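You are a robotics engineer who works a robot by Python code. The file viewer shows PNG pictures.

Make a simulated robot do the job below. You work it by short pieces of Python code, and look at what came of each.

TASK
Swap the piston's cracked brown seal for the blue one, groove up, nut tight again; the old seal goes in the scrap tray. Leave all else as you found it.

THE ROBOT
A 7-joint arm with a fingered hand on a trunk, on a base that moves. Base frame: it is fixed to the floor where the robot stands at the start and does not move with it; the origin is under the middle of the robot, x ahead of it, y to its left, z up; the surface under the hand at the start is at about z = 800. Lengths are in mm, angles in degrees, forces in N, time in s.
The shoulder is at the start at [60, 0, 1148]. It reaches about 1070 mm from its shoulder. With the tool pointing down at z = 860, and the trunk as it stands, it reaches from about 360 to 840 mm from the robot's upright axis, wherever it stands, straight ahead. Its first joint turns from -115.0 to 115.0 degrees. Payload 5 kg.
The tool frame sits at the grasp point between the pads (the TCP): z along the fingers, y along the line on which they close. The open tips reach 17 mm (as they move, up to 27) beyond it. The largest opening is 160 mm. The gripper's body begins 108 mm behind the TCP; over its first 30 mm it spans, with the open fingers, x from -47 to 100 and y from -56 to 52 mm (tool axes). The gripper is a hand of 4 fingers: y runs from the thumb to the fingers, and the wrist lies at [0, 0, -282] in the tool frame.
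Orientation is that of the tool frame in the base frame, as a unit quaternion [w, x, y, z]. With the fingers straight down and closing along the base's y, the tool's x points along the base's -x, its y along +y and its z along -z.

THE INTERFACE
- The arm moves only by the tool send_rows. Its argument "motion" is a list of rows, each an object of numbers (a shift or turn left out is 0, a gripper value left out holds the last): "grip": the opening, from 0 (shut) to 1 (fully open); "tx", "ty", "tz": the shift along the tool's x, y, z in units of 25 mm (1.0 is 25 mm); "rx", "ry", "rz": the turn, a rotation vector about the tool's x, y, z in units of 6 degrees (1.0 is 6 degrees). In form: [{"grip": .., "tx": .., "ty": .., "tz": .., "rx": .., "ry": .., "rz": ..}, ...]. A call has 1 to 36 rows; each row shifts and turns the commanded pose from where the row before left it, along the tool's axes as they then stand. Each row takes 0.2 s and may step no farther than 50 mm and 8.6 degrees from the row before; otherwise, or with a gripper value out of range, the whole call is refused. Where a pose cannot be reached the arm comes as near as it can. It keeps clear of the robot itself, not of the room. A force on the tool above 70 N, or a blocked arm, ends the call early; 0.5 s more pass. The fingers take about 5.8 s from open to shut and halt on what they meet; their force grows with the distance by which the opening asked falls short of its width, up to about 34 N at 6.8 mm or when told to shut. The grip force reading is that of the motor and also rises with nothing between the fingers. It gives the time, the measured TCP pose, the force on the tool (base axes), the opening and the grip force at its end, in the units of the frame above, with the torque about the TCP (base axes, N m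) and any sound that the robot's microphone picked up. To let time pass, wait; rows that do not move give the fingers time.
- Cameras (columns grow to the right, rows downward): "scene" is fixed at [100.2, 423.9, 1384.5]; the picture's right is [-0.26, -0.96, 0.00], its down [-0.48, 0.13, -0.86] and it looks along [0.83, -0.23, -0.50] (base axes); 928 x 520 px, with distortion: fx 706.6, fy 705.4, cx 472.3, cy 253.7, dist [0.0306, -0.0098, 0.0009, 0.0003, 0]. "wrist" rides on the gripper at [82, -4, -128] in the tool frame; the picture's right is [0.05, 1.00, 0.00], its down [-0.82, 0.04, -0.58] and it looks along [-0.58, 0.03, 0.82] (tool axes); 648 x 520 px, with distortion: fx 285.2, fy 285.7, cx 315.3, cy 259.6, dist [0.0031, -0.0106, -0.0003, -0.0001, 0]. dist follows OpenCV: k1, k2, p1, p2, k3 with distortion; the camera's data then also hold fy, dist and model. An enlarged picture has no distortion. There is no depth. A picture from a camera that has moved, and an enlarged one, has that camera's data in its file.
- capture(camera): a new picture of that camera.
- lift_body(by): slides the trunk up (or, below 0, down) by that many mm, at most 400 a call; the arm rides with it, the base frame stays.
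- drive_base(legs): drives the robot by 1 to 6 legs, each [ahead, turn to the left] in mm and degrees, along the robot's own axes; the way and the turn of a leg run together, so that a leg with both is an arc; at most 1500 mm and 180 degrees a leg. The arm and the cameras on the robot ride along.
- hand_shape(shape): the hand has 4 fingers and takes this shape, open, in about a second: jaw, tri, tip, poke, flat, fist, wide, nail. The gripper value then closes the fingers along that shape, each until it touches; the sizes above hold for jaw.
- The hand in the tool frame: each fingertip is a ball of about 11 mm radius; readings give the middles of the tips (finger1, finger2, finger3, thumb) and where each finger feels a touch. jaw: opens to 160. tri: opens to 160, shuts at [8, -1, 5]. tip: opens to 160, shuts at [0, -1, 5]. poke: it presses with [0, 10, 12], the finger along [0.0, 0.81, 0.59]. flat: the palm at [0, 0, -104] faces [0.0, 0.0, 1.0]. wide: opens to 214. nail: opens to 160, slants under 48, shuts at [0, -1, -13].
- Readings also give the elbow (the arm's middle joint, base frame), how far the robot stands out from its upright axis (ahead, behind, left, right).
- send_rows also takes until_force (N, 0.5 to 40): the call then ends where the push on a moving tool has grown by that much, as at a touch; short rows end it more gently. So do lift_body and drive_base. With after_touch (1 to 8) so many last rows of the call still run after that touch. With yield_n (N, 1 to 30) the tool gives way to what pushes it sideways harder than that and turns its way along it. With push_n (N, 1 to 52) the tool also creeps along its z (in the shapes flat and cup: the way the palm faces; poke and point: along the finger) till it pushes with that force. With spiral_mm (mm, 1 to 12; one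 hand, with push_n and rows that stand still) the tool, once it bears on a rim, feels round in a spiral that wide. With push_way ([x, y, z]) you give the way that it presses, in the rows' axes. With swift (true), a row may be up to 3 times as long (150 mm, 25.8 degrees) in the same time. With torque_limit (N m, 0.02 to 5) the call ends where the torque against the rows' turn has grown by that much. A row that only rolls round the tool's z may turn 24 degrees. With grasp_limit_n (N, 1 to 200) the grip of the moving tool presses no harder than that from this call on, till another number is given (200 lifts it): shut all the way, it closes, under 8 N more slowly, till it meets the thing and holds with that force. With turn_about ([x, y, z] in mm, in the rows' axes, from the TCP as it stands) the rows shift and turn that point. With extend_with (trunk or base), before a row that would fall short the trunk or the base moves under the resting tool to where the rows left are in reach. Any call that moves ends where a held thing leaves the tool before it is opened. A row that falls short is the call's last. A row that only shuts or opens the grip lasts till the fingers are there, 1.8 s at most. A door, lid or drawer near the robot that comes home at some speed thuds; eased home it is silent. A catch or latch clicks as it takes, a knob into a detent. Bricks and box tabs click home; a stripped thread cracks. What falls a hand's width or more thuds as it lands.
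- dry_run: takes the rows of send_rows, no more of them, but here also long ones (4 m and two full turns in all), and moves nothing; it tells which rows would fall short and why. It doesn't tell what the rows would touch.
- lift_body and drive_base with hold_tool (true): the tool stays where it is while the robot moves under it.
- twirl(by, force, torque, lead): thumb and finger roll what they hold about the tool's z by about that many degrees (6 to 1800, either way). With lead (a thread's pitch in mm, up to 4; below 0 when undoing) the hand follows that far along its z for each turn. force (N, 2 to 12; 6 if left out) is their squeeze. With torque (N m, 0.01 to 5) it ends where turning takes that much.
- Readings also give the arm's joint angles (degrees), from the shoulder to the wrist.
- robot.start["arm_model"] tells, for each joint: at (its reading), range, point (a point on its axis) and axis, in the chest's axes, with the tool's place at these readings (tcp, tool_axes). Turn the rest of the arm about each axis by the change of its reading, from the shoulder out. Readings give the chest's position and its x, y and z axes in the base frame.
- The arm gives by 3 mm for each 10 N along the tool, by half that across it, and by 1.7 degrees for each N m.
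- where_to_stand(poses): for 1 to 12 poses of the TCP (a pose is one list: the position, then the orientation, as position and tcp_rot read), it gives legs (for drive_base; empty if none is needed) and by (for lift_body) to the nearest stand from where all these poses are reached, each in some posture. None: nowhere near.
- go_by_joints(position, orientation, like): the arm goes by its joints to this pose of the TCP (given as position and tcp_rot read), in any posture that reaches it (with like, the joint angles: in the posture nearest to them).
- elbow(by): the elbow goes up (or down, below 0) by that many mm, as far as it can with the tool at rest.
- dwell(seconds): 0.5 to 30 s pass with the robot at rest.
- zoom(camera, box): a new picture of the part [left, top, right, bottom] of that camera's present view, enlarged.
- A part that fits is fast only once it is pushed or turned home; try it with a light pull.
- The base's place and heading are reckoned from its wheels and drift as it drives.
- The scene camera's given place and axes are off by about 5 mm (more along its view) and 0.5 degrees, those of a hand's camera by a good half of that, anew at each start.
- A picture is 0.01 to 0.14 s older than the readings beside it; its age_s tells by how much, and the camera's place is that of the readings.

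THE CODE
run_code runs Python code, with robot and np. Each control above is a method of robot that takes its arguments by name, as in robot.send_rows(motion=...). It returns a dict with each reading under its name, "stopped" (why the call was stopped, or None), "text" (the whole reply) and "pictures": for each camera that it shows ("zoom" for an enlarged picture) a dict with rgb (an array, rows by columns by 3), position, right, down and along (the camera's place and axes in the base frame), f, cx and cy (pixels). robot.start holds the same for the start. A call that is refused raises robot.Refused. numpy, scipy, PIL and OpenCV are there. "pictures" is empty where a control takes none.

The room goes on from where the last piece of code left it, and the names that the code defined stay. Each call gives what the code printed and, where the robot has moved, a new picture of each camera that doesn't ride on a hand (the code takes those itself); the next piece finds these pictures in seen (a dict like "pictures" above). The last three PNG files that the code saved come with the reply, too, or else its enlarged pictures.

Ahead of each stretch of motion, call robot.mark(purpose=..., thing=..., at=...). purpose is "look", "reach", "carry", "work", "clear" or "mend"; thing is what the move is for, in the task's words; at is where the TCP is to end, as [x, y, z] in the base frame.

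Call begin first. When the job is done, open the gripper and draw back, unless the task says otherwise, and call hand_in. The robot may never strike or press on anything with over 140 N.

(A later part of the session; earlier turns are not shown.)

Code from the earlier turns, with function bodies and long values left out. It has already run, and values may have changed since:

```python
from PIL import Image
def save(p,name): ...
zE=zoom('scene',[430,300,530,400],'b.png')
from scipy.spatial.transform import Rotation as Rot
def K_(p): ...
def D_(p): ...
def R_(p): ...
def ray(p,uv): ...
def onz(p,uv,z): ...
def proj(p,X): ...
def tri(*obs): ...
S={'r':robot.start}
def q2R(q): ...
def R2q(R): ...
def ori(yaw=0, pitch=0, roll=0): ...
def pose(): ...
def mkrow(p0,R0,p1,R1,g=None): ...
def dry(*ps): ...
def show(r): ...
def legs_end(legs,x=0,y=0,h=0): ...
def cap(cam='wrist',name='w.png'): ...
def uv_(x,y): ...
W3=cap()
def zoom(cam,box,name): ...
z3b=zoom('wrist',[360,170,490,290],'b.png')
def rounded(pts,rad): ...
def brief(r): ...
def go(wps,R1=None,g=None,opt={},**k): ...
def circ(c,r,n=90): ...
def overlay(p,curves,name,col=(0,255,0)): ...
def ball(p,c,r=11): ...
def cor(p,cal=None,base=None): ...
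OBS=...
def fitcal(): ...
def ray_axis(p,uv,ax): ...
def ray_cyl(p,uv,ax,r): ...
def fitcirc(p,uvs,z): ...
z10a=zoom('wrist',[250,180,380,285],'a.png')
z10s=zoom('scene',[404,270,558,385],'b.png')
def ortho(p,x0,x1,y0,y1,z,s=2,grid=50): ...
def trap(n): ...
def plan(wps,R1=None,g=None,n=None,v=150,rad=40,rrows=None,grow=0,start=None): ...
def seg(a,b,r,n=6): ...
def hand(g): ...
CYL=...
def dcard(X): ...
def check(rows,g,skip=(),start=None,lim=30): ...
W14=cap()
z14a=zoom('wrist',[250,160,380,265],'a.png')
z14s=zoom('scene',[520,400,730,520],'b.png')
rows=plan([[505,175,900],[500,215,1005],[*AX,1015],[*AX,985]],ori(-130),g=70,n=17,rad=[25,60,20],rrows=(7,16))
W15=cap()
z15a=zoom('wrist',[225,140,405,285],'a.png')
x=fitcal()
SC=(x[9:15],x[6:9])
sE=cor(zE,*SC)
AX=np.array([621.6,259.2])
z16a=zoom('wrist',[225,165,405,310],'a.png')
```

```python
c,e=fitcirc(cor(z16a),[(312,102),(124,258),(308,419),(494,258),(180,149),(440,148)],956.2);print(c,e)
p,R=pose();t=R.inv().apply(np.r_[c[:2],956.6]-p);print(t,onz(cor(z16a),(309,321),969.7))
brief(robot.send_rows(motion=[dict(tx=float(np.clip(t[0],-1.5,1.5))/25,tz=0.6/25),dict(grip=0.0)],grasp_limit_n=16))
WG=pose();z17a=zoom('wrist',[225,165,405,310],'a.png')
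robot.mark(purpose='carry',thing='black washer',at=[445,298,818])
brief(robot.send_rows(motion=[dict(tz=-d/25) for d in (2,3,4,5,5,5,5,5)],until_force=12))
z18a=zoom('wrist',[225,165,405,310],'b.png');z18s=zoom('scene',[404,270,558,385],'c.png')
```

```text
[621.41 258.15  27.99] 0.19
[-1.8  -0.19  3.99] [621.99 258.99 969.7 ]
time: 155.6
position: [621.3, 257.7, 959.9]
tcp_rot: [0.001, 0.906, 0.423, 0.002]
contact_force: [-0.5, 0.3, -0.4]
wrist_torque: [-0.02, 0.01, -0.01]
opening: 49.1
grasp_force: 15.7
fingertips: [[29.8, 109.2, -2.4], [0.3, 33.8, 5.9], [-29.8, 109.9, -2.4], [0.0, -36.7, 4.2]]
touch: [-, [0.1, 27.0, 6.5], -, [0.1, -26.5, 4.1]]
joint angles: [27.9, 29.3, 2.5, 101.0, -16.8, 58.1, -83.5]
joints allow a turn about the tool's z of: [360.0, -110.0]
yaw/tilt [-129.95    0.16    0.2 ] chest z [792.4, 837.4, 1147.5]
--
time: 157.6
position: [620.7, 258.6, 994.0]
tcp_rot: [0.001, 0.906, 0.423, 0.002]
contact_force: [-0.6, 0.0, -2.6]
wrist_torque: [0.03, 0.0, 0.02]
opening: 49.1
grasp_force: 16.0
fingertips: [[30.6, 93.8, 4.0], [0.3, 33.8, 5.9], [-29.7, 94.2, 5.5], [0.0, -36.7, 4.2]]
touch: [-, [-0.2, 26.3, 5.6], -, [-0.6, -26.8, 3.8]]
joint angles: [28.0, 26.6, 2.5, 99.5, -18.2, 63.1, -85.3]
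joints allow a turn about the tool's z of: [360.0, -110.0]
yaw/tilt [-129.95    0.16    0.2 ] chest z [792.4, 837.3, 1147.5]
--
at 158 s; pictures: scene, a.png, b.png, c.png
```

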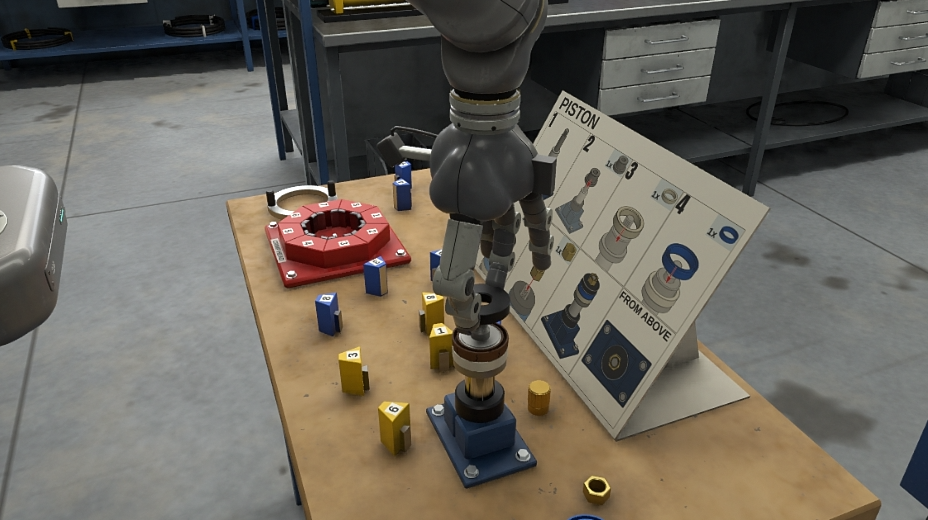

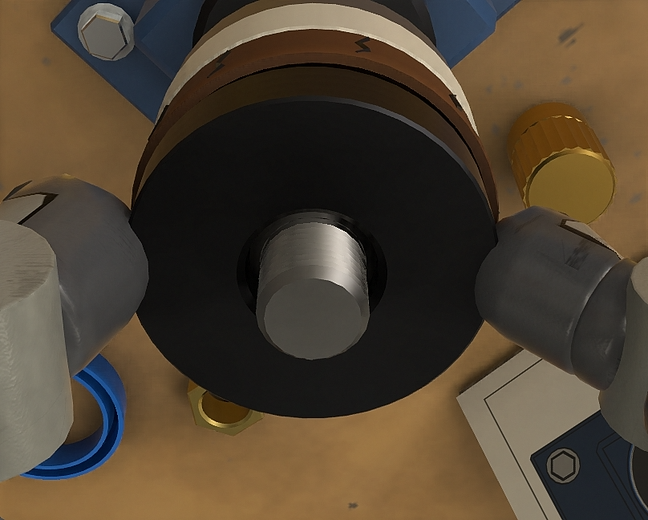

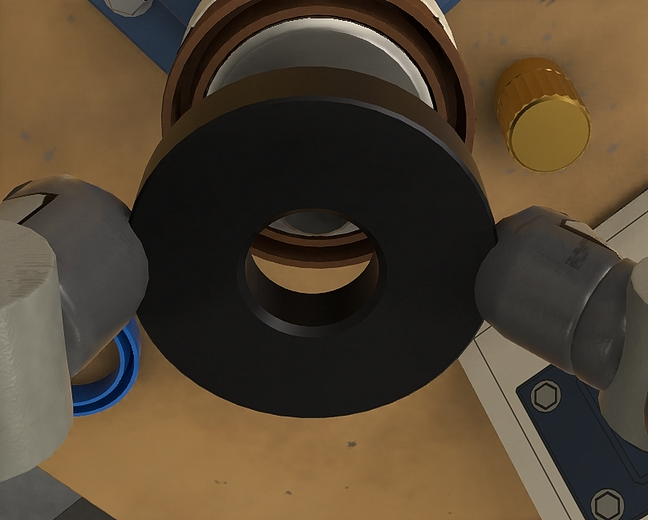

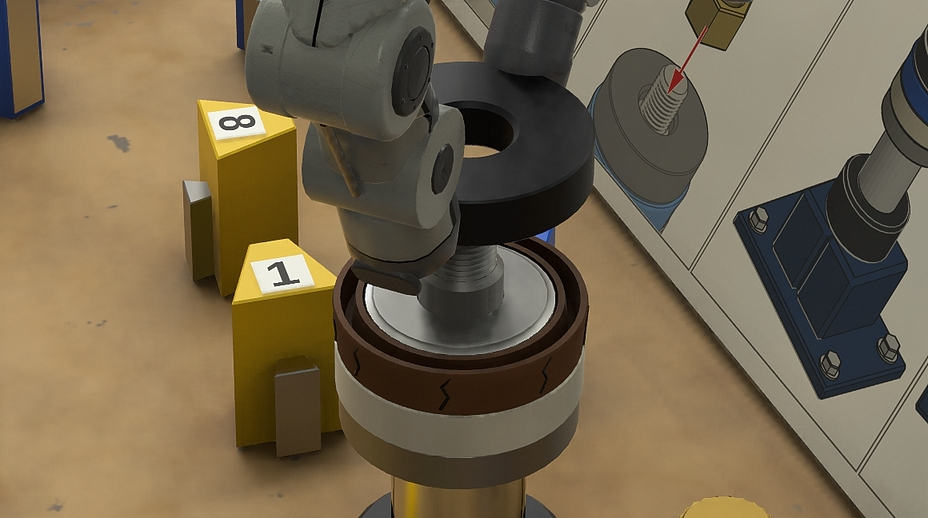

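```python
CYL['blue']=(456,204,30,813);CYL['green']=(471,367,25,813);CYL['nut']=(512,166.5,14,814);CYL['piston']=(621.6,259.2,30,945);CYL['stud']=(621.6,259.2,9,970);CYL['bNL']=(568.7,284,14,813);CYL['bNR']=(575,224,14,813);CYL['pl']=(572,254,14,808)
WP=np.array([442,300.])
p,R=pose()
rows=plan([[560,272,1005],[*WP,990],[*WP,832]],ori(-130),n=16,rad=[30,70]);check(rows,52)
```

```text
clear {('thumb', 'stud'): (26.3, 0), ('finger', 'stud'): (12.4, 2), ('spare', 'stud'): (13.3, 5), ('spare', 'piston'): (18.6, 10), ('spare', 'block'): (2.3, 15), ('spare', 'blue'): (2.7, 15), ('spare', 'bNL'): (18.6, 15), ('spare', 'nut'): (19.1, 15), ('spare', 'pl'): (18.5, 15), ('spare', 'bNR'): (18.0, 15)} max turn 0.0 max step 26.8
at 158 s; pictures: none, as the robot has not moved
```

```python
WP=np.array([562,400.]);WY=-75
rows=plan([[605,300,1003],[*WP,985],[*WP,832]],ori(WY),n=16,rad=[20,70],rrows=(1,12));check(rows,52)
check(plan([[*WP,817]],start=(np.r_[WP,832],ori(WY)),n=2),68)
print(robot.dry_run(motion=rows)['text'])
Image.fromarray(ortho(cor(W15),330,800,100,500,800,2)).save('a.png')
```

```text
clear {('thumb', 'stud'): (25.7, 0), ('finger', 'stud'): (13.5, 2), ('spare', 'die6'): (5.3, 15), ('spare', 'die3'): (20.1, 14), ('thumb', 'green'): (19.3, 15), ('finger', 'die6'): (28.2, 15)} max turn 6.1 max step 24.1
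clear {('thumb', 'piston'): (19.6, 1), ('thumb', 'stud'): (24.4, 1), ('finger', 'piston'): (18.9, 1), ('finger', 'stud'): (23.8, 1)} max turn 0.0 max step 7.5
every row is in reach
fingertips at the last pose, as now bent (base frame): [[645.0, 454.0, 829.0], [595.0, 409.0, 827.0], [661.0, 396.0, 827.0], [526.0, 391.0, 829.0]]
at 158 s; pictures: scene, a.png
```

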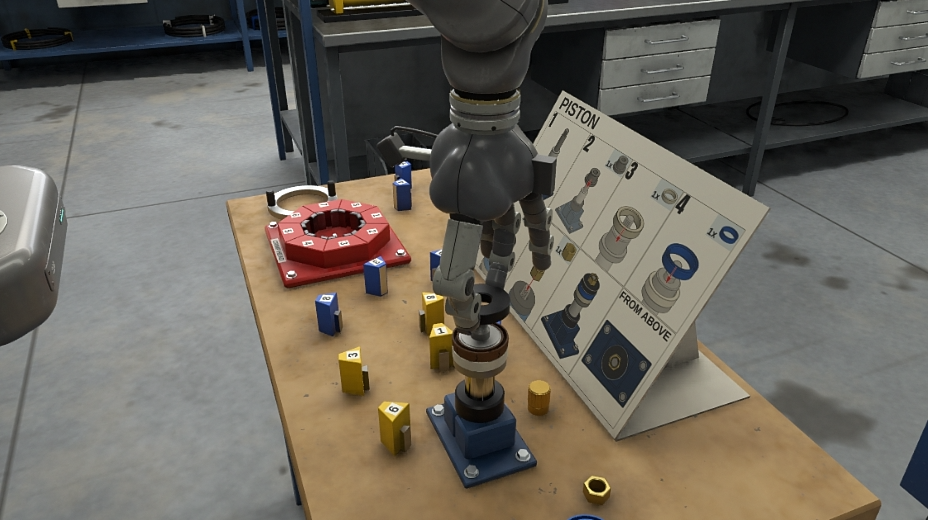

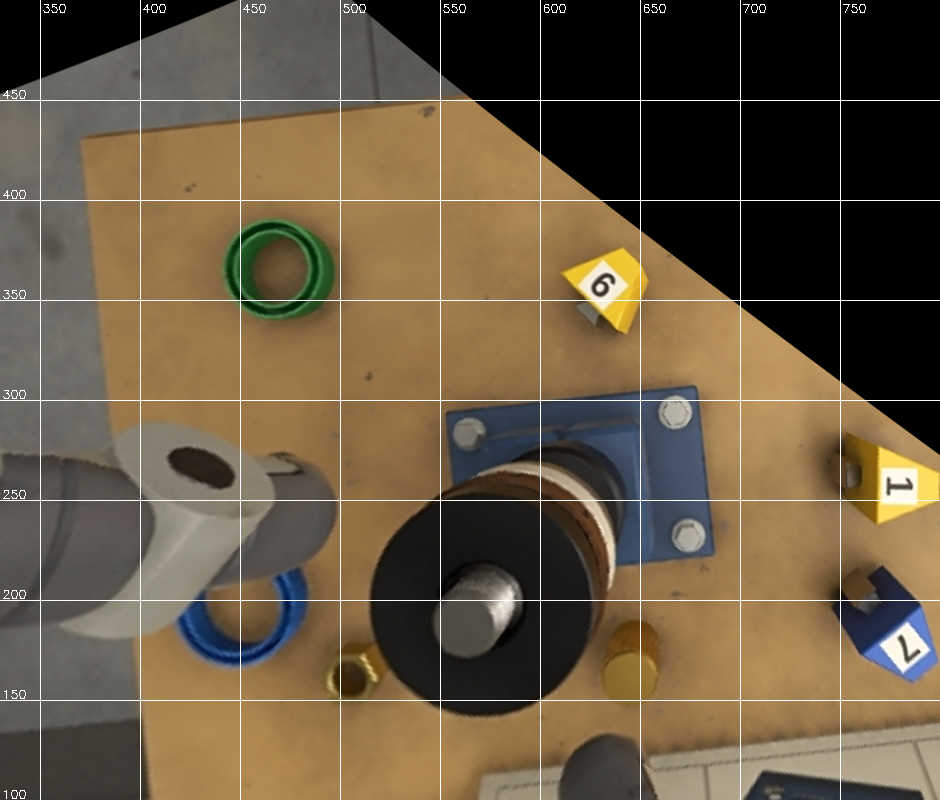

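```python
WP=np.array([565,404.]);WY=-66
rows=plan([[605,300,1003],[*WP,985],[*WP,830]],ori(WY),n=16,rad=[20,70],rrows=(1,12));check(rows,52)
t=robot.dry_run(motion=rows+[dict(tz=.6)])['text'];print(t)
assert t.startswith('every')
robot.mark(purpose='carry',thing='black washer',at=[*WP,818])
brief(robot.send_rows(motion=rows))
brief(robot.send_rows(motion=[dict(tz=d/25) for d in (4,3,2,1.5,1.5,1.5,1.5,1.5)],until_force=3))
W19=cap();z19a=zoom('wrist',[225,165,405,310],'a.png')
```

```text
clear {('thumb', 'stud'): (25.8, 0), ('finger', 'stud'): (13.8, 1), ('spare', 'die6'): (22.3, 15), ('thumb', 'green'): (19.0, 15)} max turn 7.1 max step 24.4
every row is in reach
fingertips at the last pose, as now bent (base frame): [[639.0, 470.0, 812.0], [596.0, 418.0, 810.0], [663.0, 415.0, 811.0], [531.0, 390.0, 812.0]]
time: 161.2
position: [564.6, 405.4, 831.6]
tcp_rot: [-0.004, 0.547, 0.837, 0.002]
contact_force: [0.1, -0.3, -2.7]
wrist_torque: [0.0, -0.02, 0.03]
opening: 49.1
grasp_force: 16.6
fingertips: [[30.6, 93.8, 4.0], [0.3, 33.8, 5.9], [-29.7, 94.2, 5.5], [0.0, -36.7, 4.2]]
touch: [-, [0.3, 27.2, 6.4], -, [0.3, -27.5, 3.2]]
joint angles: [45.9, 32.7, 8.0, 122.8, -18.7, 29.5, -143.2]
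joints allow a turn about the tool's z of: [360.0, -60.0]
yaw/tilt [-66.33   0.51  -0.06] chest z [792.3, 837.3, 1147.5]
--
time: 163.2
position: [564.2, 404.8, 817.9]
tcp_rot: [-0.004, 0.547, 0.837, 0.002]
contact_force: [-0.4, 0.2, -2.7]
wrist_torque: [0.02, 0.04, -0.04]
opening: 49.1
grasp_force: 16.0
fingertips: [[30.6, 93.8, 4.0], [0.3, 33.8, 5.9], [-29.7, 94.2, 5.5], [0.0, -36.7, 4.2]]
touch: [-, [0.1, 26.9, 5.7], -, [0.1, -27.3, 4.1]]
joint angles: [45.5, 34.4, 7.6, 122.5, -18.8, 27.7, -142.2]
joints allow a turn about the tool's z of: [360.0, -60.0]
stopped in row 7: the force on the tool changed by as much as was asked; the commanded pose now lies on the row's line, as far along as the tool got
yaw/tilt [-66.33   0.51  -0.06] chest z [792.4, 837.3, 1147.5]
--
at 163 s; pictures: scene, w.png, a.png
```

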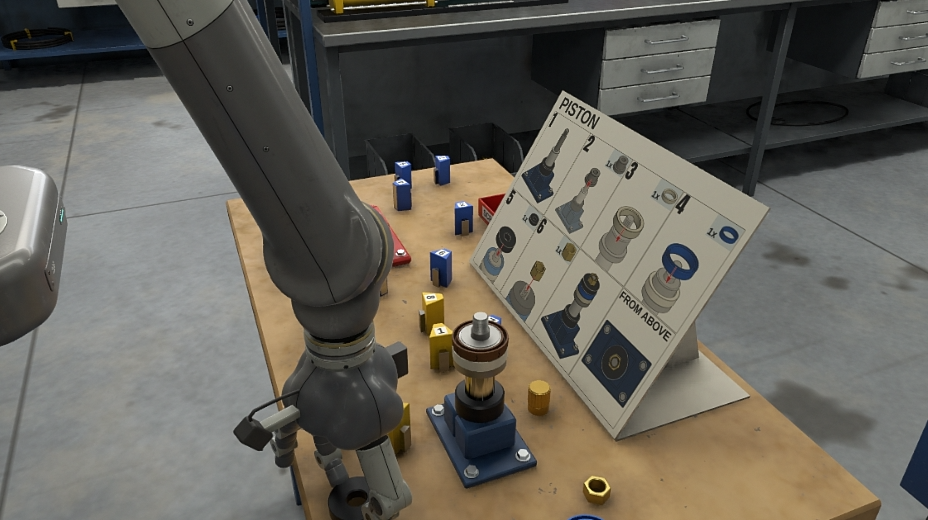

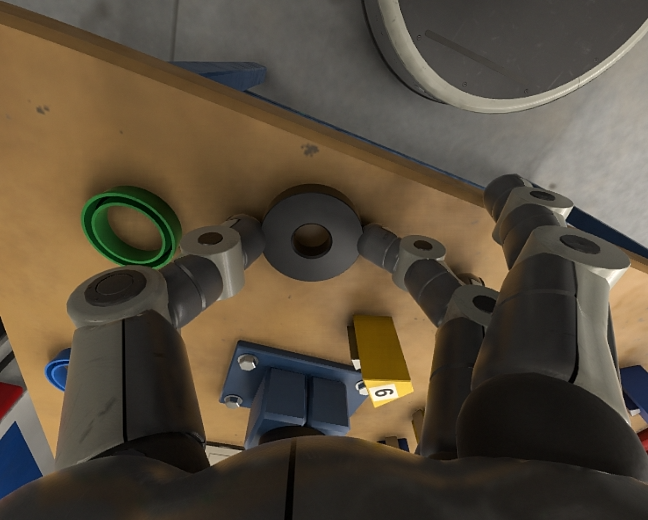

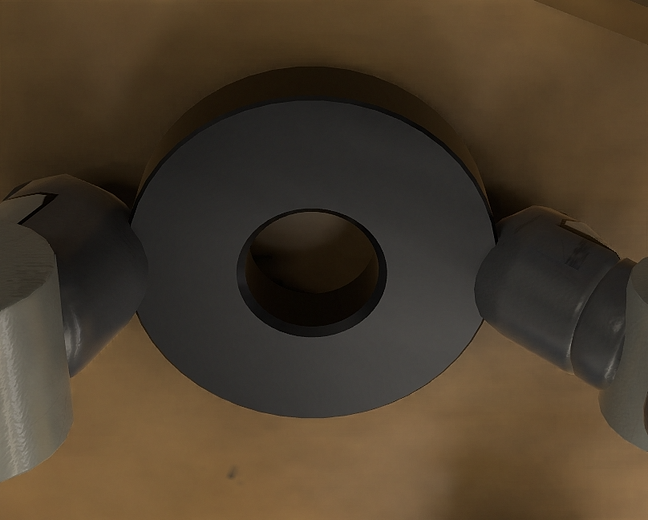

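```python
robot.mark(purpose='clear',thing='black washer',at=[*WP,850])
brief(robot.send_rows(motion=[dict(grip=68/160),dict(tz=-3/25),dict(tz=-8/25),dict(tz=-12/25),dict(tz=-9/25)]))
z20a=zoom('wrist',[225,135,405,280],'a.png');z20s=zoom('scene',[404,290,558,385],'b.png')
robot.mark(purpose='reach',thing='cracked brown seal',at=[*AX,947])
rows=plan([[*WP,990],[*AX,1008],[*AX,972]],ori(-66),n=15,rad=[70,25]);check(rows,68)
```

```text
time: 165.4
position: [564.8, 405.3, 851.0]
tcp_rot: [-0.005, 0.547, 0.837, 0.001]
contact_force: [0.4, 0.5, -0.2]
wrist_torque: [0.01, -0.03, 0.0]
opening: 67.9
grasp_force: 0.0
fingertips: [[30.1, 124.1, -14.5], [0.1, 44.5, 6.2], [-29.8, 124.7, -15.2], [0.5, -45.9, 4.0]]
joint angles: [46.8, 30.2, 9.1, 122.9, -19.0, 32.2, -144.3]
joints allow a turn about the tool's z of: [360.0, -60.0]
yaw/tilt [-66.33   0.54  -0.22] chest z [792.5, 837.5, 1147.5]
--
clear {('spare', 'die6'): (29.9, 0), ('thumb', 'stud'): (24.0, 14), ('finger', 'piston'): (13.0, 14), ('finger', 'stud'): (24.0, 14), ('thumb', 'piston'): (13.8, 14)} max turn 0.1 max step 24.8
at 165 s; pictures: scene, a.png, b.png
```

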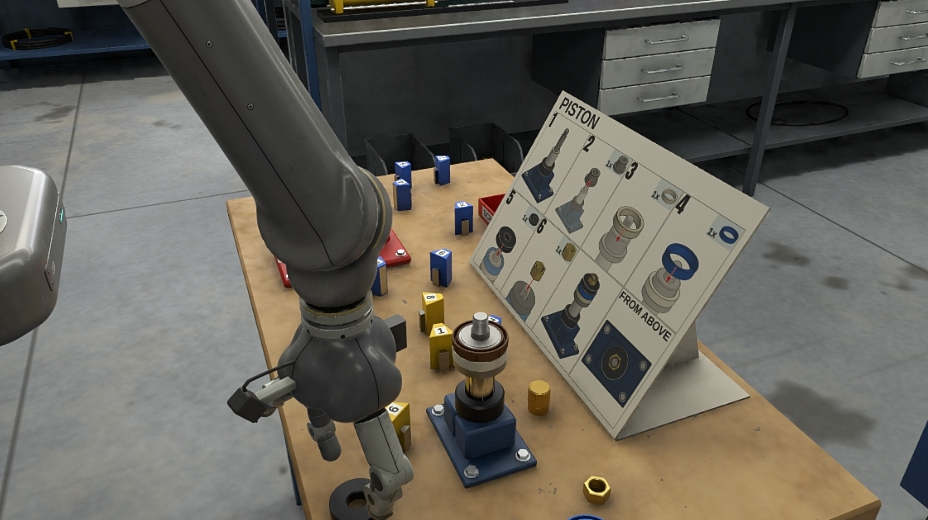

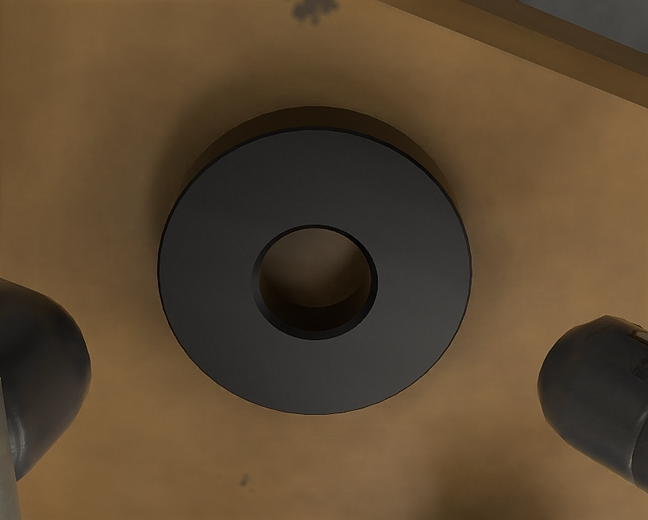

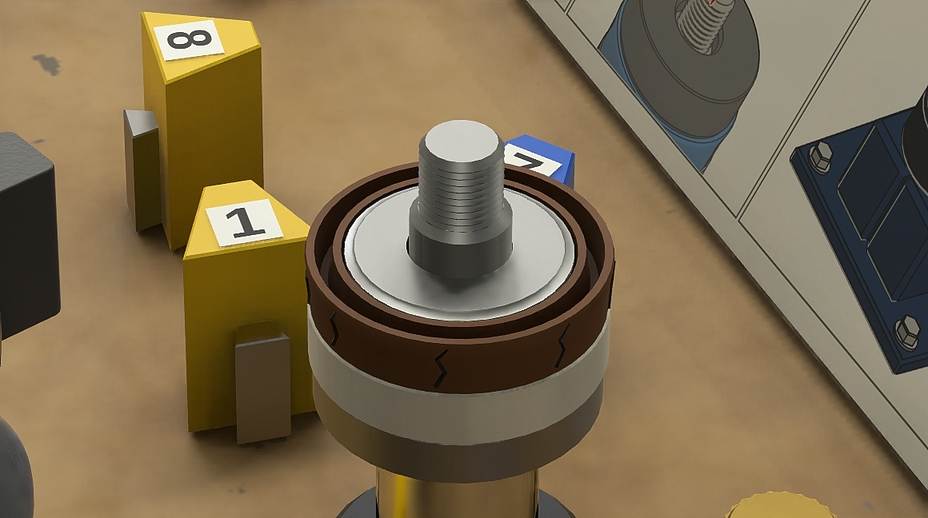

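```python
print('washer on table',fitcirc(cor(z20a),[(314,126),(157,268),(314,415),(472,275)],812.6),onz(cor(z20a),(315,282),812.6))
brief(robot.send_rows(motion=rows))
z21a=zoom('wrist',[225,140,405,285],'a.png')
```

```text
washer on table (array([563.22, 404.97,  28.08]), 0.02) [563.18 405.2  812.6 ]
time: 168.8
position: [621.3, 259.8, 972.7]
tcp_rot: [0.003, 0.543, 0.839, -0.001]
contact_force: [0.2, -0.1, -0.4]
wrist_torque: [-0.04, 0.03, -0.03]
opening: 67.8
grasp_force: 0.2
fingertips: [[30.1, 124.1, -14.5], [0.1, 44.5, 6.2], [-29.8, 124.7, -15.2], [0.5, -45.9, 4.0]]
joint angles: [37.7, 28.7, 14.9, 100.9, -24.8, 60.0, -142.4]
joints allow a turn about the tool's z of: [360.0, -50.0]
yaw/tilt [-65.82  -0.35   0.09] chest z [792.5, 837.6, 1147.6]
--
at 169 s; pictures: scene, a.png
```

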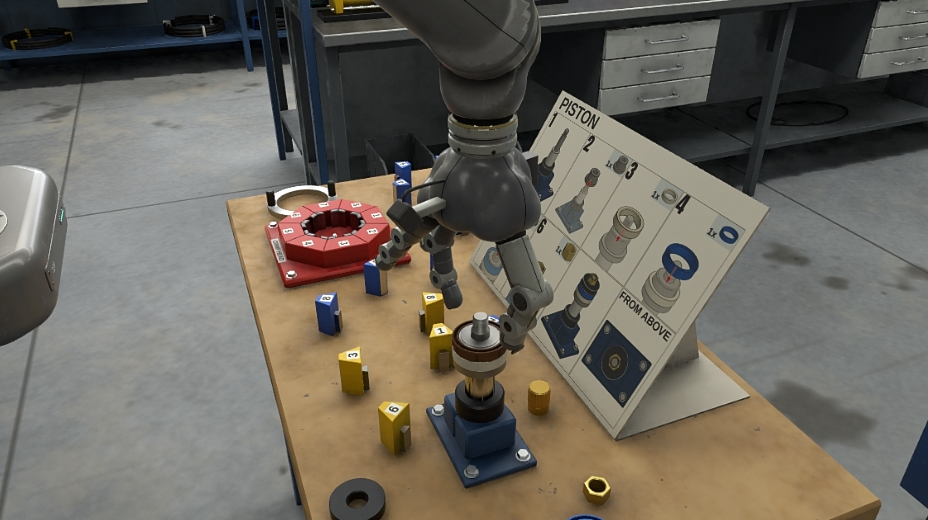

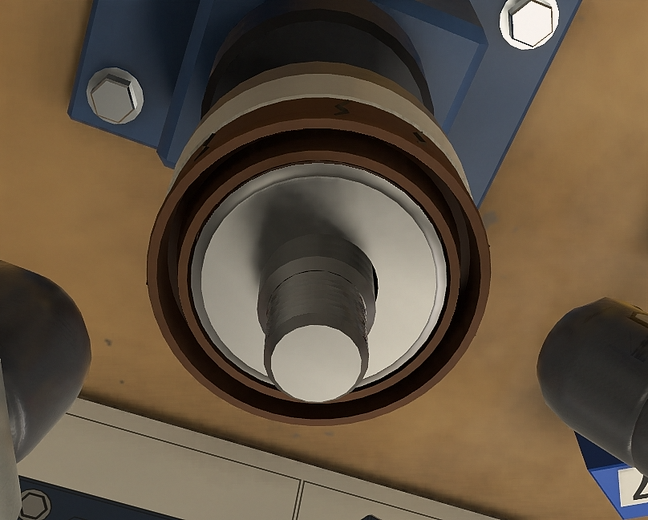

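```python
c,e=fitcirc(cor(z21a),[(320,118),(147,268),(318,426),(491,272)],944);print('seal',c,e,'stud',onz(cor(z21a),(316,363),969.7),'hub',fitcirc(cor(z21a),[(320,174),(201,278),(436,281)],944),'inner',fitcirc(cor(z21a),[(320,160),(187,275),(451,278)],944))
p,R=pose();tgt=(c[:2]+AX)/2
go([[*tgt,960],[*tgt,947]],R,n=4,rad=5)
z22a=zoom('wrist',[225,165,405,310],'a.png')
brief(robot.send_rows(motion=[dict(grip=0.0)],grasp_limit_n=16))
SG=pose();z23a=zoom('wrist',[225,165,405,310],'a.png')
robot.mark(purpose='work',thing='cracked brown seal',at=[*AX,965])
brief(robot.send_rows(motion=[dict(tz=-d/25) for d in (2,2,3,3,4,4)],until_force=20))
z24a=zoom('wrist',[225,165,405,310],'b.png');z24s=zoom('scene',[404,290,558,385],'c.png')
```

```text
seal [622.37 259.62  29.16] 0.06 stud [621.66 260.06 969.7 ] hub (array([622.24, 259.67,  20.  ]), 0.0) inner (array([622.38, 259.56,  22.47]), 0.0)
time: 170.0
position: [622.7, 259.0, 947.7]
tcp_rot: [0.003, 0.543, 0.839, -0.001]
contact_force: [-0.1, -0.2, 0.2]
wrist_torque: [-0.02, -0.01, -0.02]
opening: 67.8
grasp_force: 0.1
fingertips: [[30.1, 124.1, -14.5], [0.1, 44.5, 6.2], [-29.8, 124.7, -15.2], [0.5, -45.9, 4.0]]
joint angles: [37.4, 30.9, 14.6, 101.9, -24.5, 56.2, -140.5]
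joints allow a turn about the tool's z of: [360.0, -50.0]
yaw/tilt [-65.82  -0.35   0.09] chest z [792.4, 837.4, 1147.6]
--
time: 171.5
position: [622.7, 259.0, 947.4]
tcp_rot: [0.003, 0.543, 0.839, -0.001]
contact_force: [0.3, 0.3, -0.3]
mean force: [-0.17, -0.1, 0.14]
wrist_torque: [0.0, -0.02, 0.01]
opening: 53.6
grasp_force: 16.1
fingertips: [[29.8, 109.5, -2.2], [-0.7, 36.3, 5.9], [-30.3, 109.0, -2.0], [-0.8, -38.8, 3.8]]
touch: [-, [0.0, 29.3, 6.3], -, [1.4, -28.7, 4.6]]
joint angles: [37.4, 30.9, 14.6, 102.0, -24.5, 56.2, -140.5]
joints allow a turn about the tool's z of: [360.0, -50.0]
yaw/tilt [-65.82  -0.35   0.09] chest z [792.4, 837.4, 1147.5]
--
time: 173.2
position: [623.2, 258.2, 965.3]
tcp_rot: [0.003, 0.543, 0.839, -0.002]
contact_force: [-0.9, 0.0, 0.2]
wrist_torque: [0.01, 0.01, 0.0]
opening: 53.6
grasp_force: 16.2
fingertips: [[29.4, 101.8, 1.7], [-0.7, 36.3, 5.9], [-30.3, 94.4, 5.2], [-0.8, -38.8, 3.8]]
touch: [-, [0.2, 29.9, 5.9], -, [0.6, -29.1, 3.2]]
joint angles: [37.6, 29.4, 14.9, 101.2, -24.8, 58.7, -141.7]
joints allow a turn about the tool's z of: [360.0, -50.0]
yaw/tilt [-65.82  -0.41  -0.01] chest z [792.4, 837.4, 1147.5]
--
at 173 s; pictures: scene, a.png, b.png, c.png
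```

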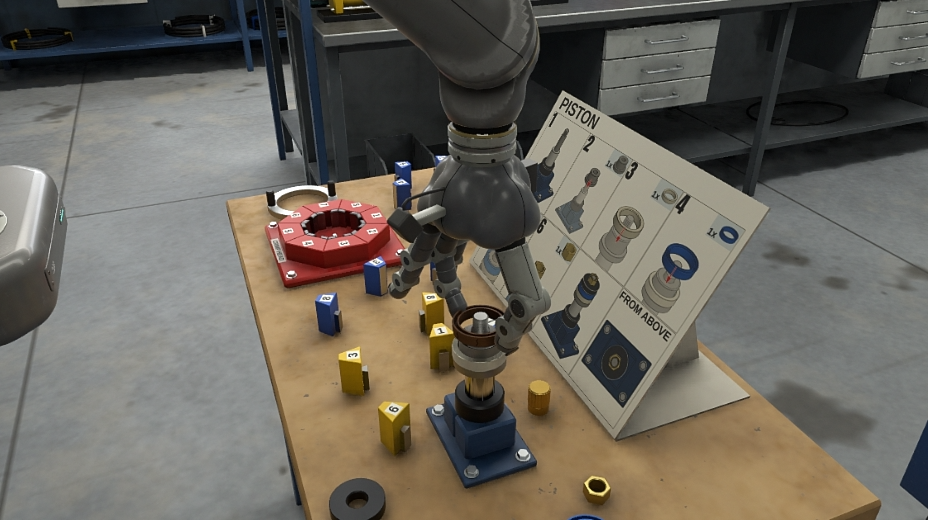

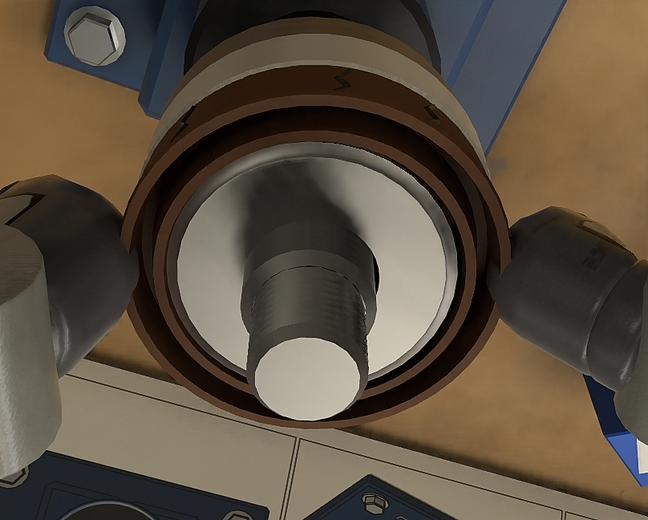

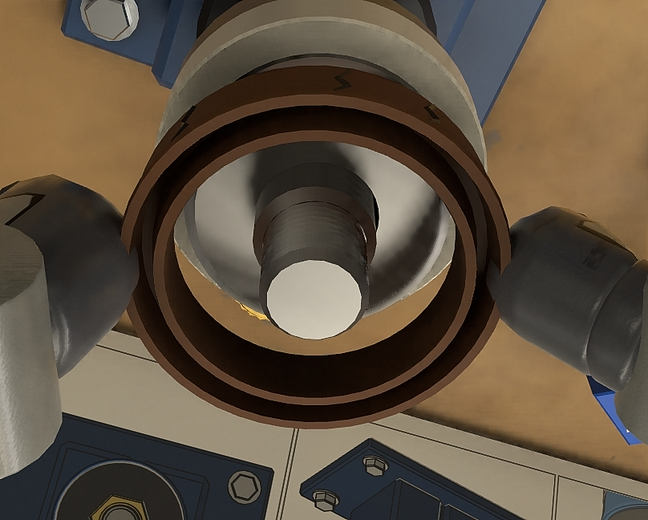

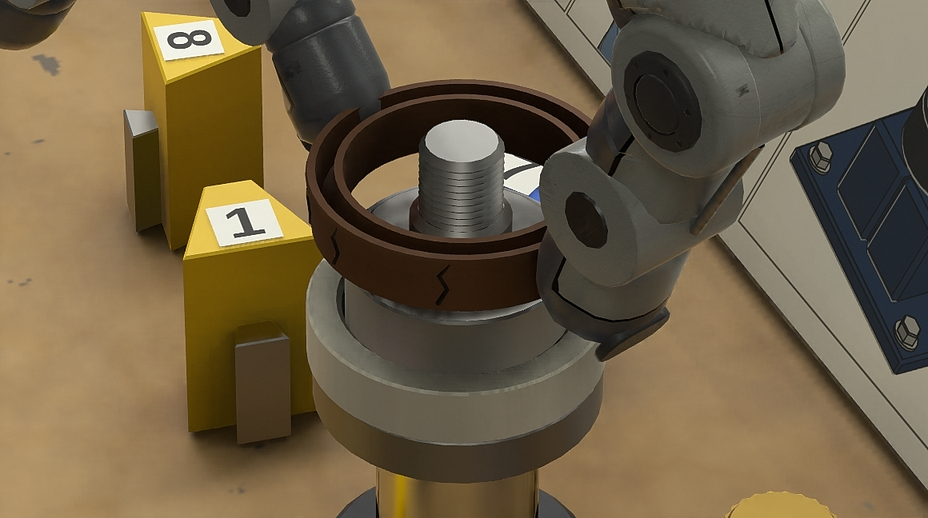

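```python
W24=cap()
def tool_pt(P,uv,xt):
    p,R=P['tcp'];o,d=ray(cor(P),uv);o=R.inv().apply(o-p);d=R.inv().apply(d);return o+d*(xt-o[0])/d[0]
print([tool_pt(W19,uv,xt) for uv,xt in(((209,238),14),((422,245),11),((114,289),16),((487,303),13))])
print([tool_pt(W15,uv,xt) for uv,xt in(((191,238),14),((441,247),11),((98,295),16),((499,308),13))])
q=cor(z3b);T=np.array([onz(q,uv,835) for uv in[(186,236),(452,248),(372,459)]]);print(T,[onz(q,uv,800) for uv in[(165,196),(420,208)]]);TC=(T[0]+T[2])/2;print(TC,'die2',onz(q,(395,140),850),'card',onz(cor(W3),(375,170),800),onz(cor(W3),(390,365),1063))
for yaw in(-38,-50,-83):
  for lean in (0,4,8):
    Rt=Rot.from_rotvec(np.radians(lean)*np.array([np.cos(np.radians(-69-90)),np.sin(np.radians(-69-90)),0]))*ori(yaw)
    p,R=pose();t=robot.dry_run(motion=[mkrow(p,R,[1090,130,1000],Rt),mkrow(np.array([1090,130,1000.]),Rt,[TC[0],TC[1],835],Rt)])['text'];print(yaw,lean,Rt.apply([0,0,1]),t[:150].split('\n')[0])
```

```text
[array([ 14.  , -46.17, -17.96]), array([ 11.  ,  52.86, -12.02]), array([ 16.  , -65.89, -55.83]), array([ 13.  ,  63.03, -53.44])]
[array([ 14.  , -53.79, -22.35]), array([ 11.  ,  58.78, -16.57]), array([ 16.  , -68.57, -61.69]), array([ 13.  ,  63.07, -58.24])]
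[[1043.78   86.69  835.  ]
 [1151.24   99.18  835.  ]
 [1163.68   -8.59  835.  ]] [array([1042.77,   86.79,  800.  ]), array([1151.66,   99.34,  800.  ])]
[1103.73   39.05  835.  ] die2 [1100.85  144.72  850.  ] card [994.74 162.79 800.  ] [1011.62    9.64 1063.  ]
-38 0 [ 0.  0. -1.] would fall short: row 2 (row 2: the arm is stretched; short by 30.0 mm and 0.0 degrees; no clear posture reaches the last pose from here; it does with
-38 4 [ 0.02 -0.07 -1.  ] every row is in reach
-38 8 [ 0.05 -0.13 -0.99] every row is in reach
-50 0 [ 0.  0. -1.] would fall short: row 2 (row 2: the arm is stretched; short by 28.0 mm and 0.0 degrees; no clear posture reaches the last pose from here; it does with
-50 4 [ 0.02 -0.07 -1.  ] every row is in reach
-50 8 [ 0.05 -0.13 -0.99] every row is in reach
-83 0 [ 0.  0. -1.] would fall short: row 2 (row 2: the arm is stretched; short by 30.0 mm and 0.0 degrees; no clear posture reaches the last pose from here; it does with
-83 4 [ 0.02 -0.07 -1.  ] every row is in reach
-83 8 [ 0.05 -0.13 -0.99] every row is in reach
at 173 s; pictures: scene, w.png
```

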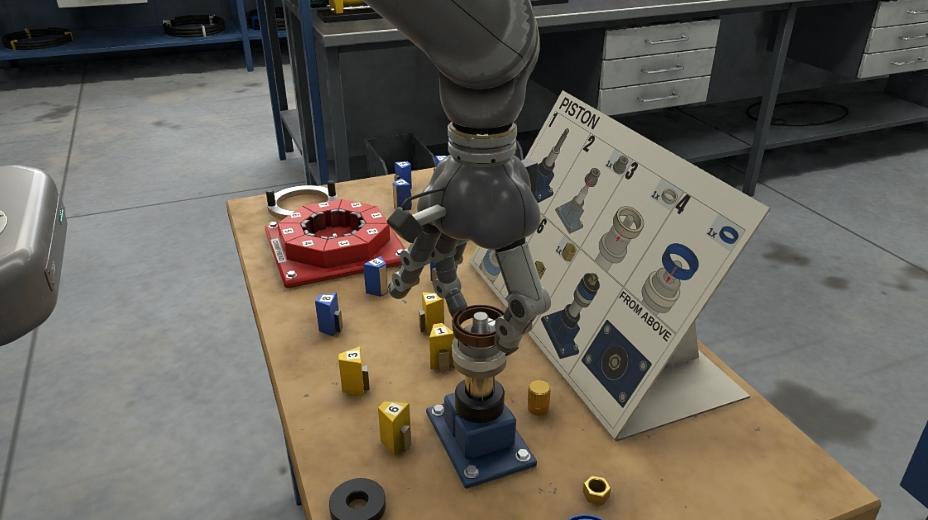

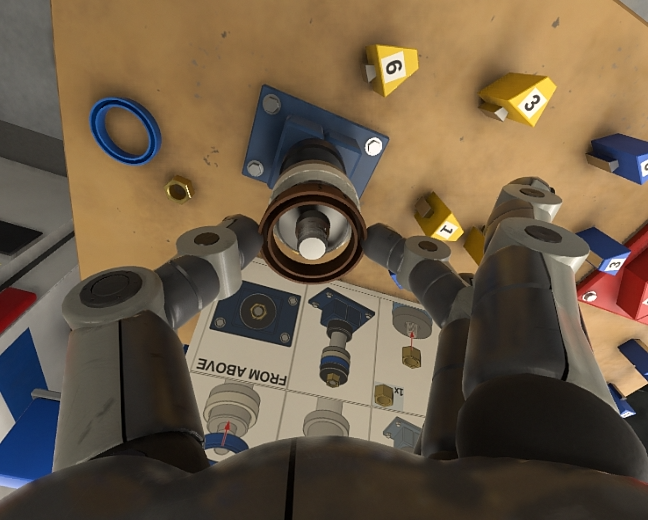

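```python
def hand(g):
    h=g/2;Sx={}
    Sx['thumb']=seg([0,-h-13,5],[0,-h-21,-19],14)+seg([0,-h-21,-19],[0,-h*.27-59,-57],19)+seg([0,-h*.27-59,-57],[0,-40,-115],22)
    Sx['finger']=seg([0,h+10,7],[0,h+27,-13],12)+seg([0,h+27,-13],[0,63,-55],16)+seg([0,63,-55],[0,40,-115],18)
    Sx['spare']=sum([seg([x,92,6],[x,125,-15],13)+seg([x,125,-15],[x,45,-115],17,9)+seg([x,90,-20],[x,45,-115],17,9) for x in(-30,30)],[])
    Sx['cam']=[(np.array([92,-4,-140]),28)]
    Sx['body']=seg([0,0,-150],[0,0,-185],58,3)+seg([-55,0,-160],[-55,0,-200],20,3)+seg([0,0,-200],[0,0,-300],55,5)
    return Sx
CB=np.array([[573,112,800],[995,163,800],[1012,10,1063],[592,-40,1063.]]);CYL['die2']=(1101,145,20,853);CYL['washer']=(563.2,405,28,813)
def leaned(yaw,lean,az=-69): return Rot.from_rotvec(np.radians(lean)*np.array([np.cos(np.radians(az-90)),np.sin(np.radians(az-90)),0]))*ori(yaw)
RT=leaned(-43,8)
p,R=pose()
rows=plan([[p[0],p[1],1020],[1095,230,985],[1104,55,925],[1104,42,885]],RT,n=26,rad=[25,130,40],rrows=(5,22));check(rows,54)
print(robot.dry_run(motion=rows)['text'])
```

```text
clear {('thumb', 'piston'): (8.2, 0), ('thumb', 'stud'): (16.0, 0), ('finger', 'piston'): (8.0, 0), ('finger', 'stud'): (17.1, 0), ('thumb', 'card'): (20.5, 20), ('spare', 'die2'): (19.0, 25)} max turn 1.8 max step 35.3
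every row is in reach
fingertips at the last pose, as now bent (base frame): [[1152.0, 137.0, 874.0], [1129.0, 69.0, 877.0], [1191.0, 91.0, 878.0], [1077.0, 14.0, 883.0]]
at 173 s; pictures: scene
```

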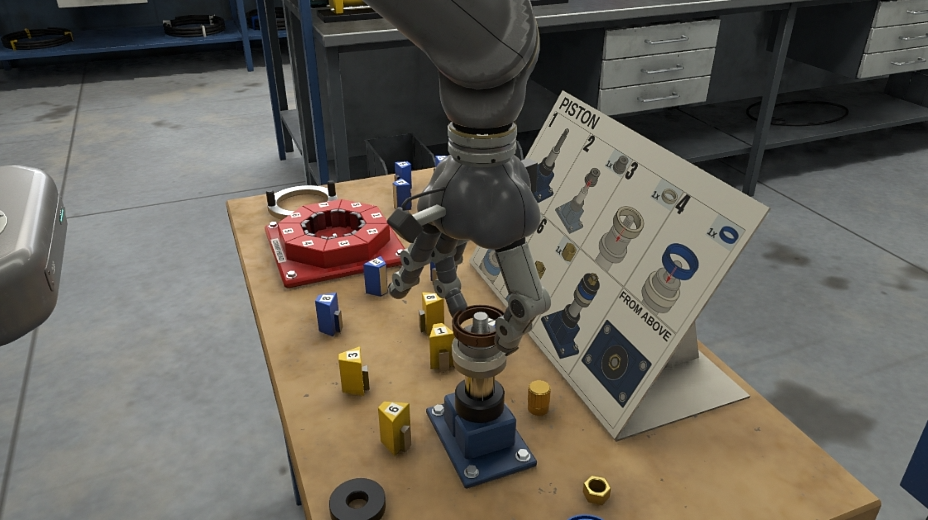

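```python
rows=plan([[p[0],p[1],1020],[1115,235,990],[1106,55,930],[1104,42,885]],RT,n=26,rad=[25,130,40],rrows=(5,22));check(rows,54)
robot.mark(purpose='carry',thing='old brown seal to the scrap tray',at=[1104,40,837])
brief(robot.send_rows(motion=rows))
W25=cap();z25a=zoom('wrist',[195,100,435,290],'a.png');z25s=zoom('scene',[420,130,600,250],'b.png')
```

```text
clear {('thumb', 'piston'): (8.4, 0), ('thumb', 'stud'): (16.0, 0), ('finger', 'piston'): (8.2, 0), ('finger', 'stud'): (17.1, 0), ('thumb', 'card'): (25.9, 20), ('spare', 'die2'): (19.0, 25)} max turn 1.8 max step 36.4
time: 178.7
position: [1103.2, 43.3, 884.2]
tcp_rot: [0.047, 0.366, 0.928, -0.05]
contact_force: [-0.6, -0.2, -1.0]
wrist_torque: [0.0, 0.02, 0.03]
opening: 53.6
grasp_force: 15.4
fingertips: [[29.4, 101.8, 1.7], [-0.7, 36.3, 5.9], [-30.3, 94.4, 5.2], [-0.8, -38.8, 3.8]]
touch: [-, [-0.2, 28.9, 5.5], -, [0.4, -29.0, 4.1]]
joint angles: [-8.4, 69.0, 20.6, 41.7, -42.3, 75.2, -128.2]
joints allow a turn about the tool's z of: [320.0, -50.0]
yaw/tilt [-42.84  -7.11  -3.37] chest z [792.7, 837.3, 1147.5]
--
at 179 s; pictures: scene, w.png, a.png, b.png
```

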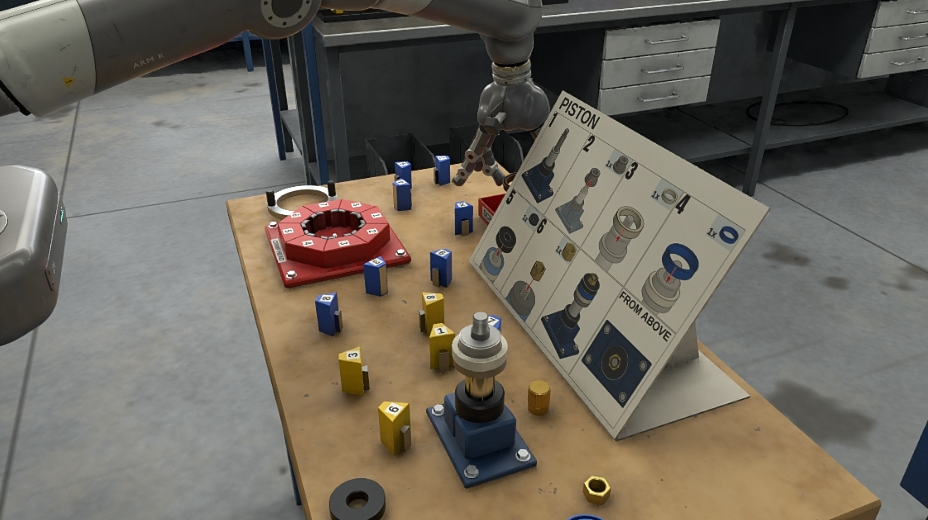

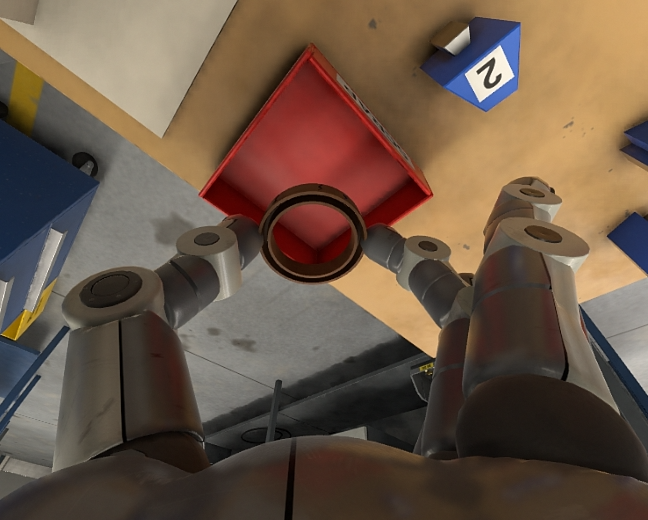

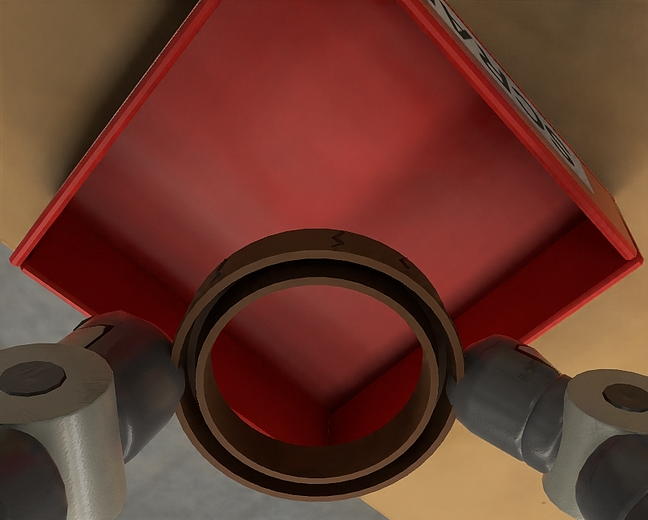

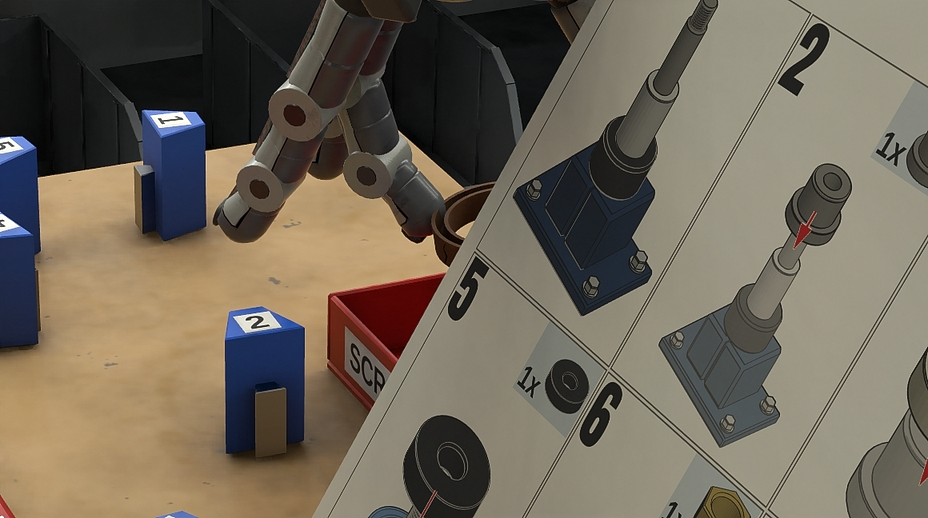

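```python
A,e=tri((cor(z25a),(643,260)),(cor(z3b),(452,248)));print(A,e)
B=onz(cor(z25a),(9,260),A[2]);C=onz(cor(W25),(311,44),A[2]);print(B,C,(A+B)/2)
d2,e=tri((cor(W25),(490,73)),(cor(z3b),(394,142)));print(d2,e,[onz(cor(W25),u,d2[2]) for u in[(486,112),(519,88),(521,22),(455,88)]])
```

```text
[1145.75  102.65  842.24] [0.7, 0.7]
[1053.06  -12.8   842.24] [1041.08   93.92  842.24] [1099.41   44.93  842.24]
[1096.28  146.69  857.79] [0.26, 0.26] [array([1110.03,  140.05,  857.79]), array([1109.2 ,  154.09,  857.79]), array([1086.54,  161.48,  857.79]), array([1092.21,  133.31,  857.79])]
at 179 s; pictures: none, as the robot has not moved
```

```python
robot.mark(purpose='carry',thing='old brown seal to the scrap tray',at=[1099.5,44.5,843])
go([[1099.5,44.5,866],[1099.5,44.5,843]],leaned(-40.5,8),n=9,rad=8,opt=dict(until_force=2.5))
z26a=zoom('wrist',[165,120,465,340],'a.png');z26s=zoom('scene',[420,130,600,250],'b.png')
```

```text
time: 181.2
position: [1100.3, 44.8, 843.4]
tcp_rot: [0.046, 0.345, 0.936, -0.052]
contact_force: [-0.4, 0.5, 0.5]
wrist_torque: [0.0, 0.0, -0.01]
opening: 53.6
grasp_force: 16.0
fingertips: [[29.4, 101.8, 1.7], [-0.7, 36.3, 5.9], [-30.3, 94.4, 5.2], [-0.8, -38.8, 3.8]]
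touch: [-, [-0.1, 28.8, 5.9], -, [0.6, -29.1, 4.0]]
joint angles: [-8.1, 71.5, 20.7, 43.1, -42.2, 70.8, -128.3]
joints allow a turn about the tool's z of: [330.0, -50.0]
yaw/tilt [-40.23  -7.01  -3.79] chest z [792.7, 837.4, 1147.5]
--
at 181 s; pictures: scene, a.png, b.png
```

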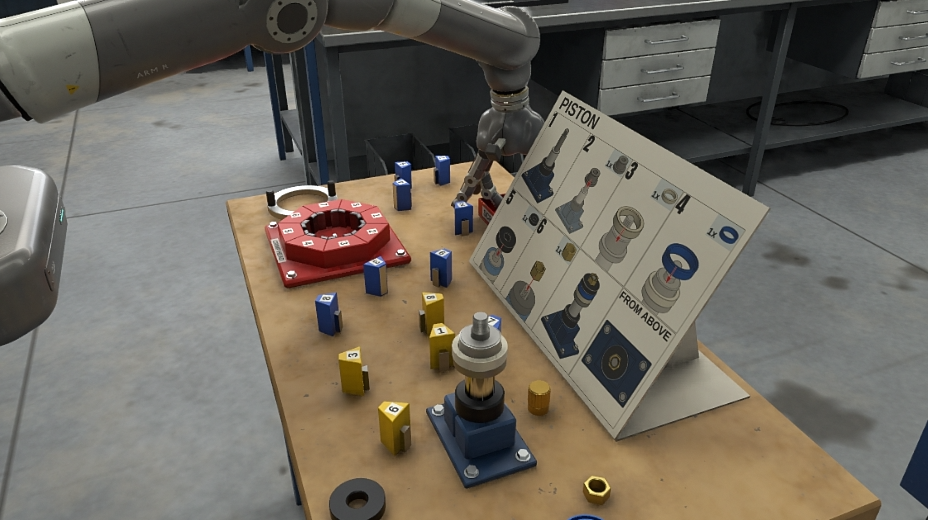

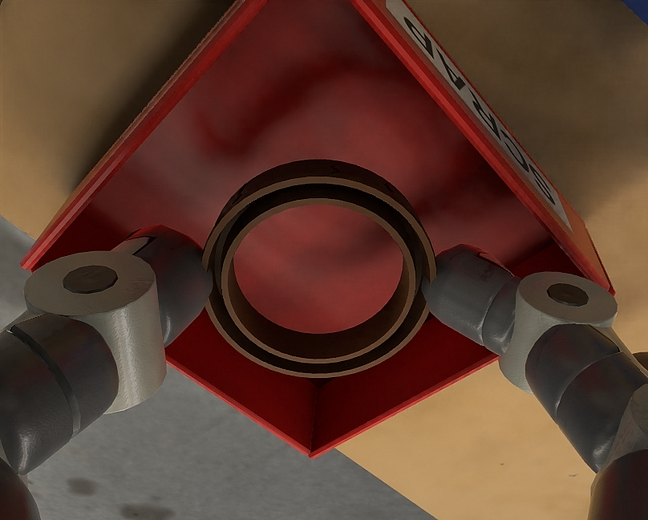

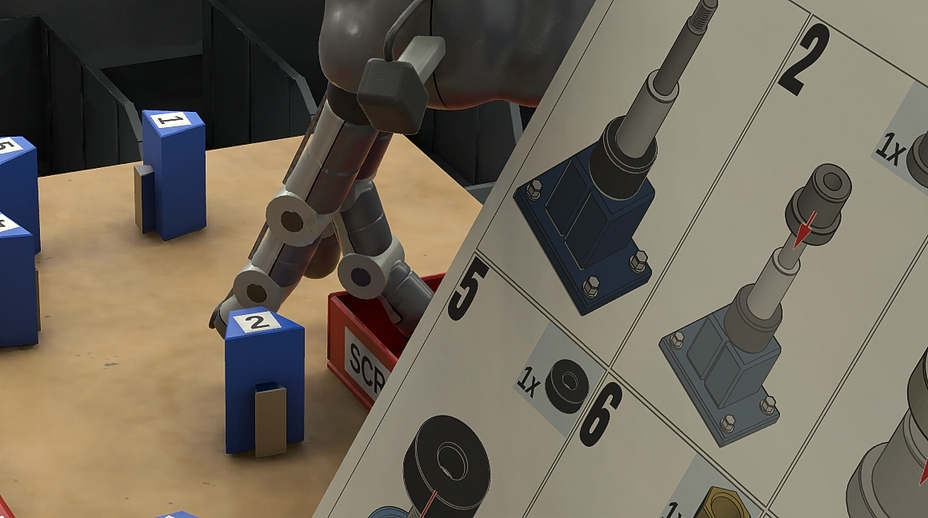

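```python
robot.mark(purpose='clear',thing='old brown seal in the scrap tray',at=[1101,46,895])
rows=[dict(grip=63/160),dict()]+plan([[1101,46,895]],n=4)
brief(robot.send_rows(motion=rows))
W27=cap()
q=cor(W24)
im=ortho(q,410,510,155,255,812.3,6,0);Image.fromarray(im).save('a.png')
```

```text
time: 183.4
position: [1101.9, 44.6, 894.8]
tcp_rot: [0.046, 0.345, 0.936, -0.052]
contact_force: [-0.2, 1.1, 1.0]
wrist_torque: [0.0, 0.05, -0.01]
opening: 62.1
grasp_force: 0.1
fingertips: [[29.6, 123.3, -13.8], [-0.4, 41.5, 6.3], [-30.1, 123.8, -13.6], [-0.2, -43.6, 4.1]]
joint angles: [-8.2, 67.6, 20.5, 43.0, -42.4, 75.4, -130.4]
joints allow a turn about the tool's z of: [330.0, -40.0]
yaw/tilt [-40.23  -7.01  -3.79] chest z [792.7, 837.4, 1147.5]
--
at 183 s; pictures: scene, w.png, a.png
```

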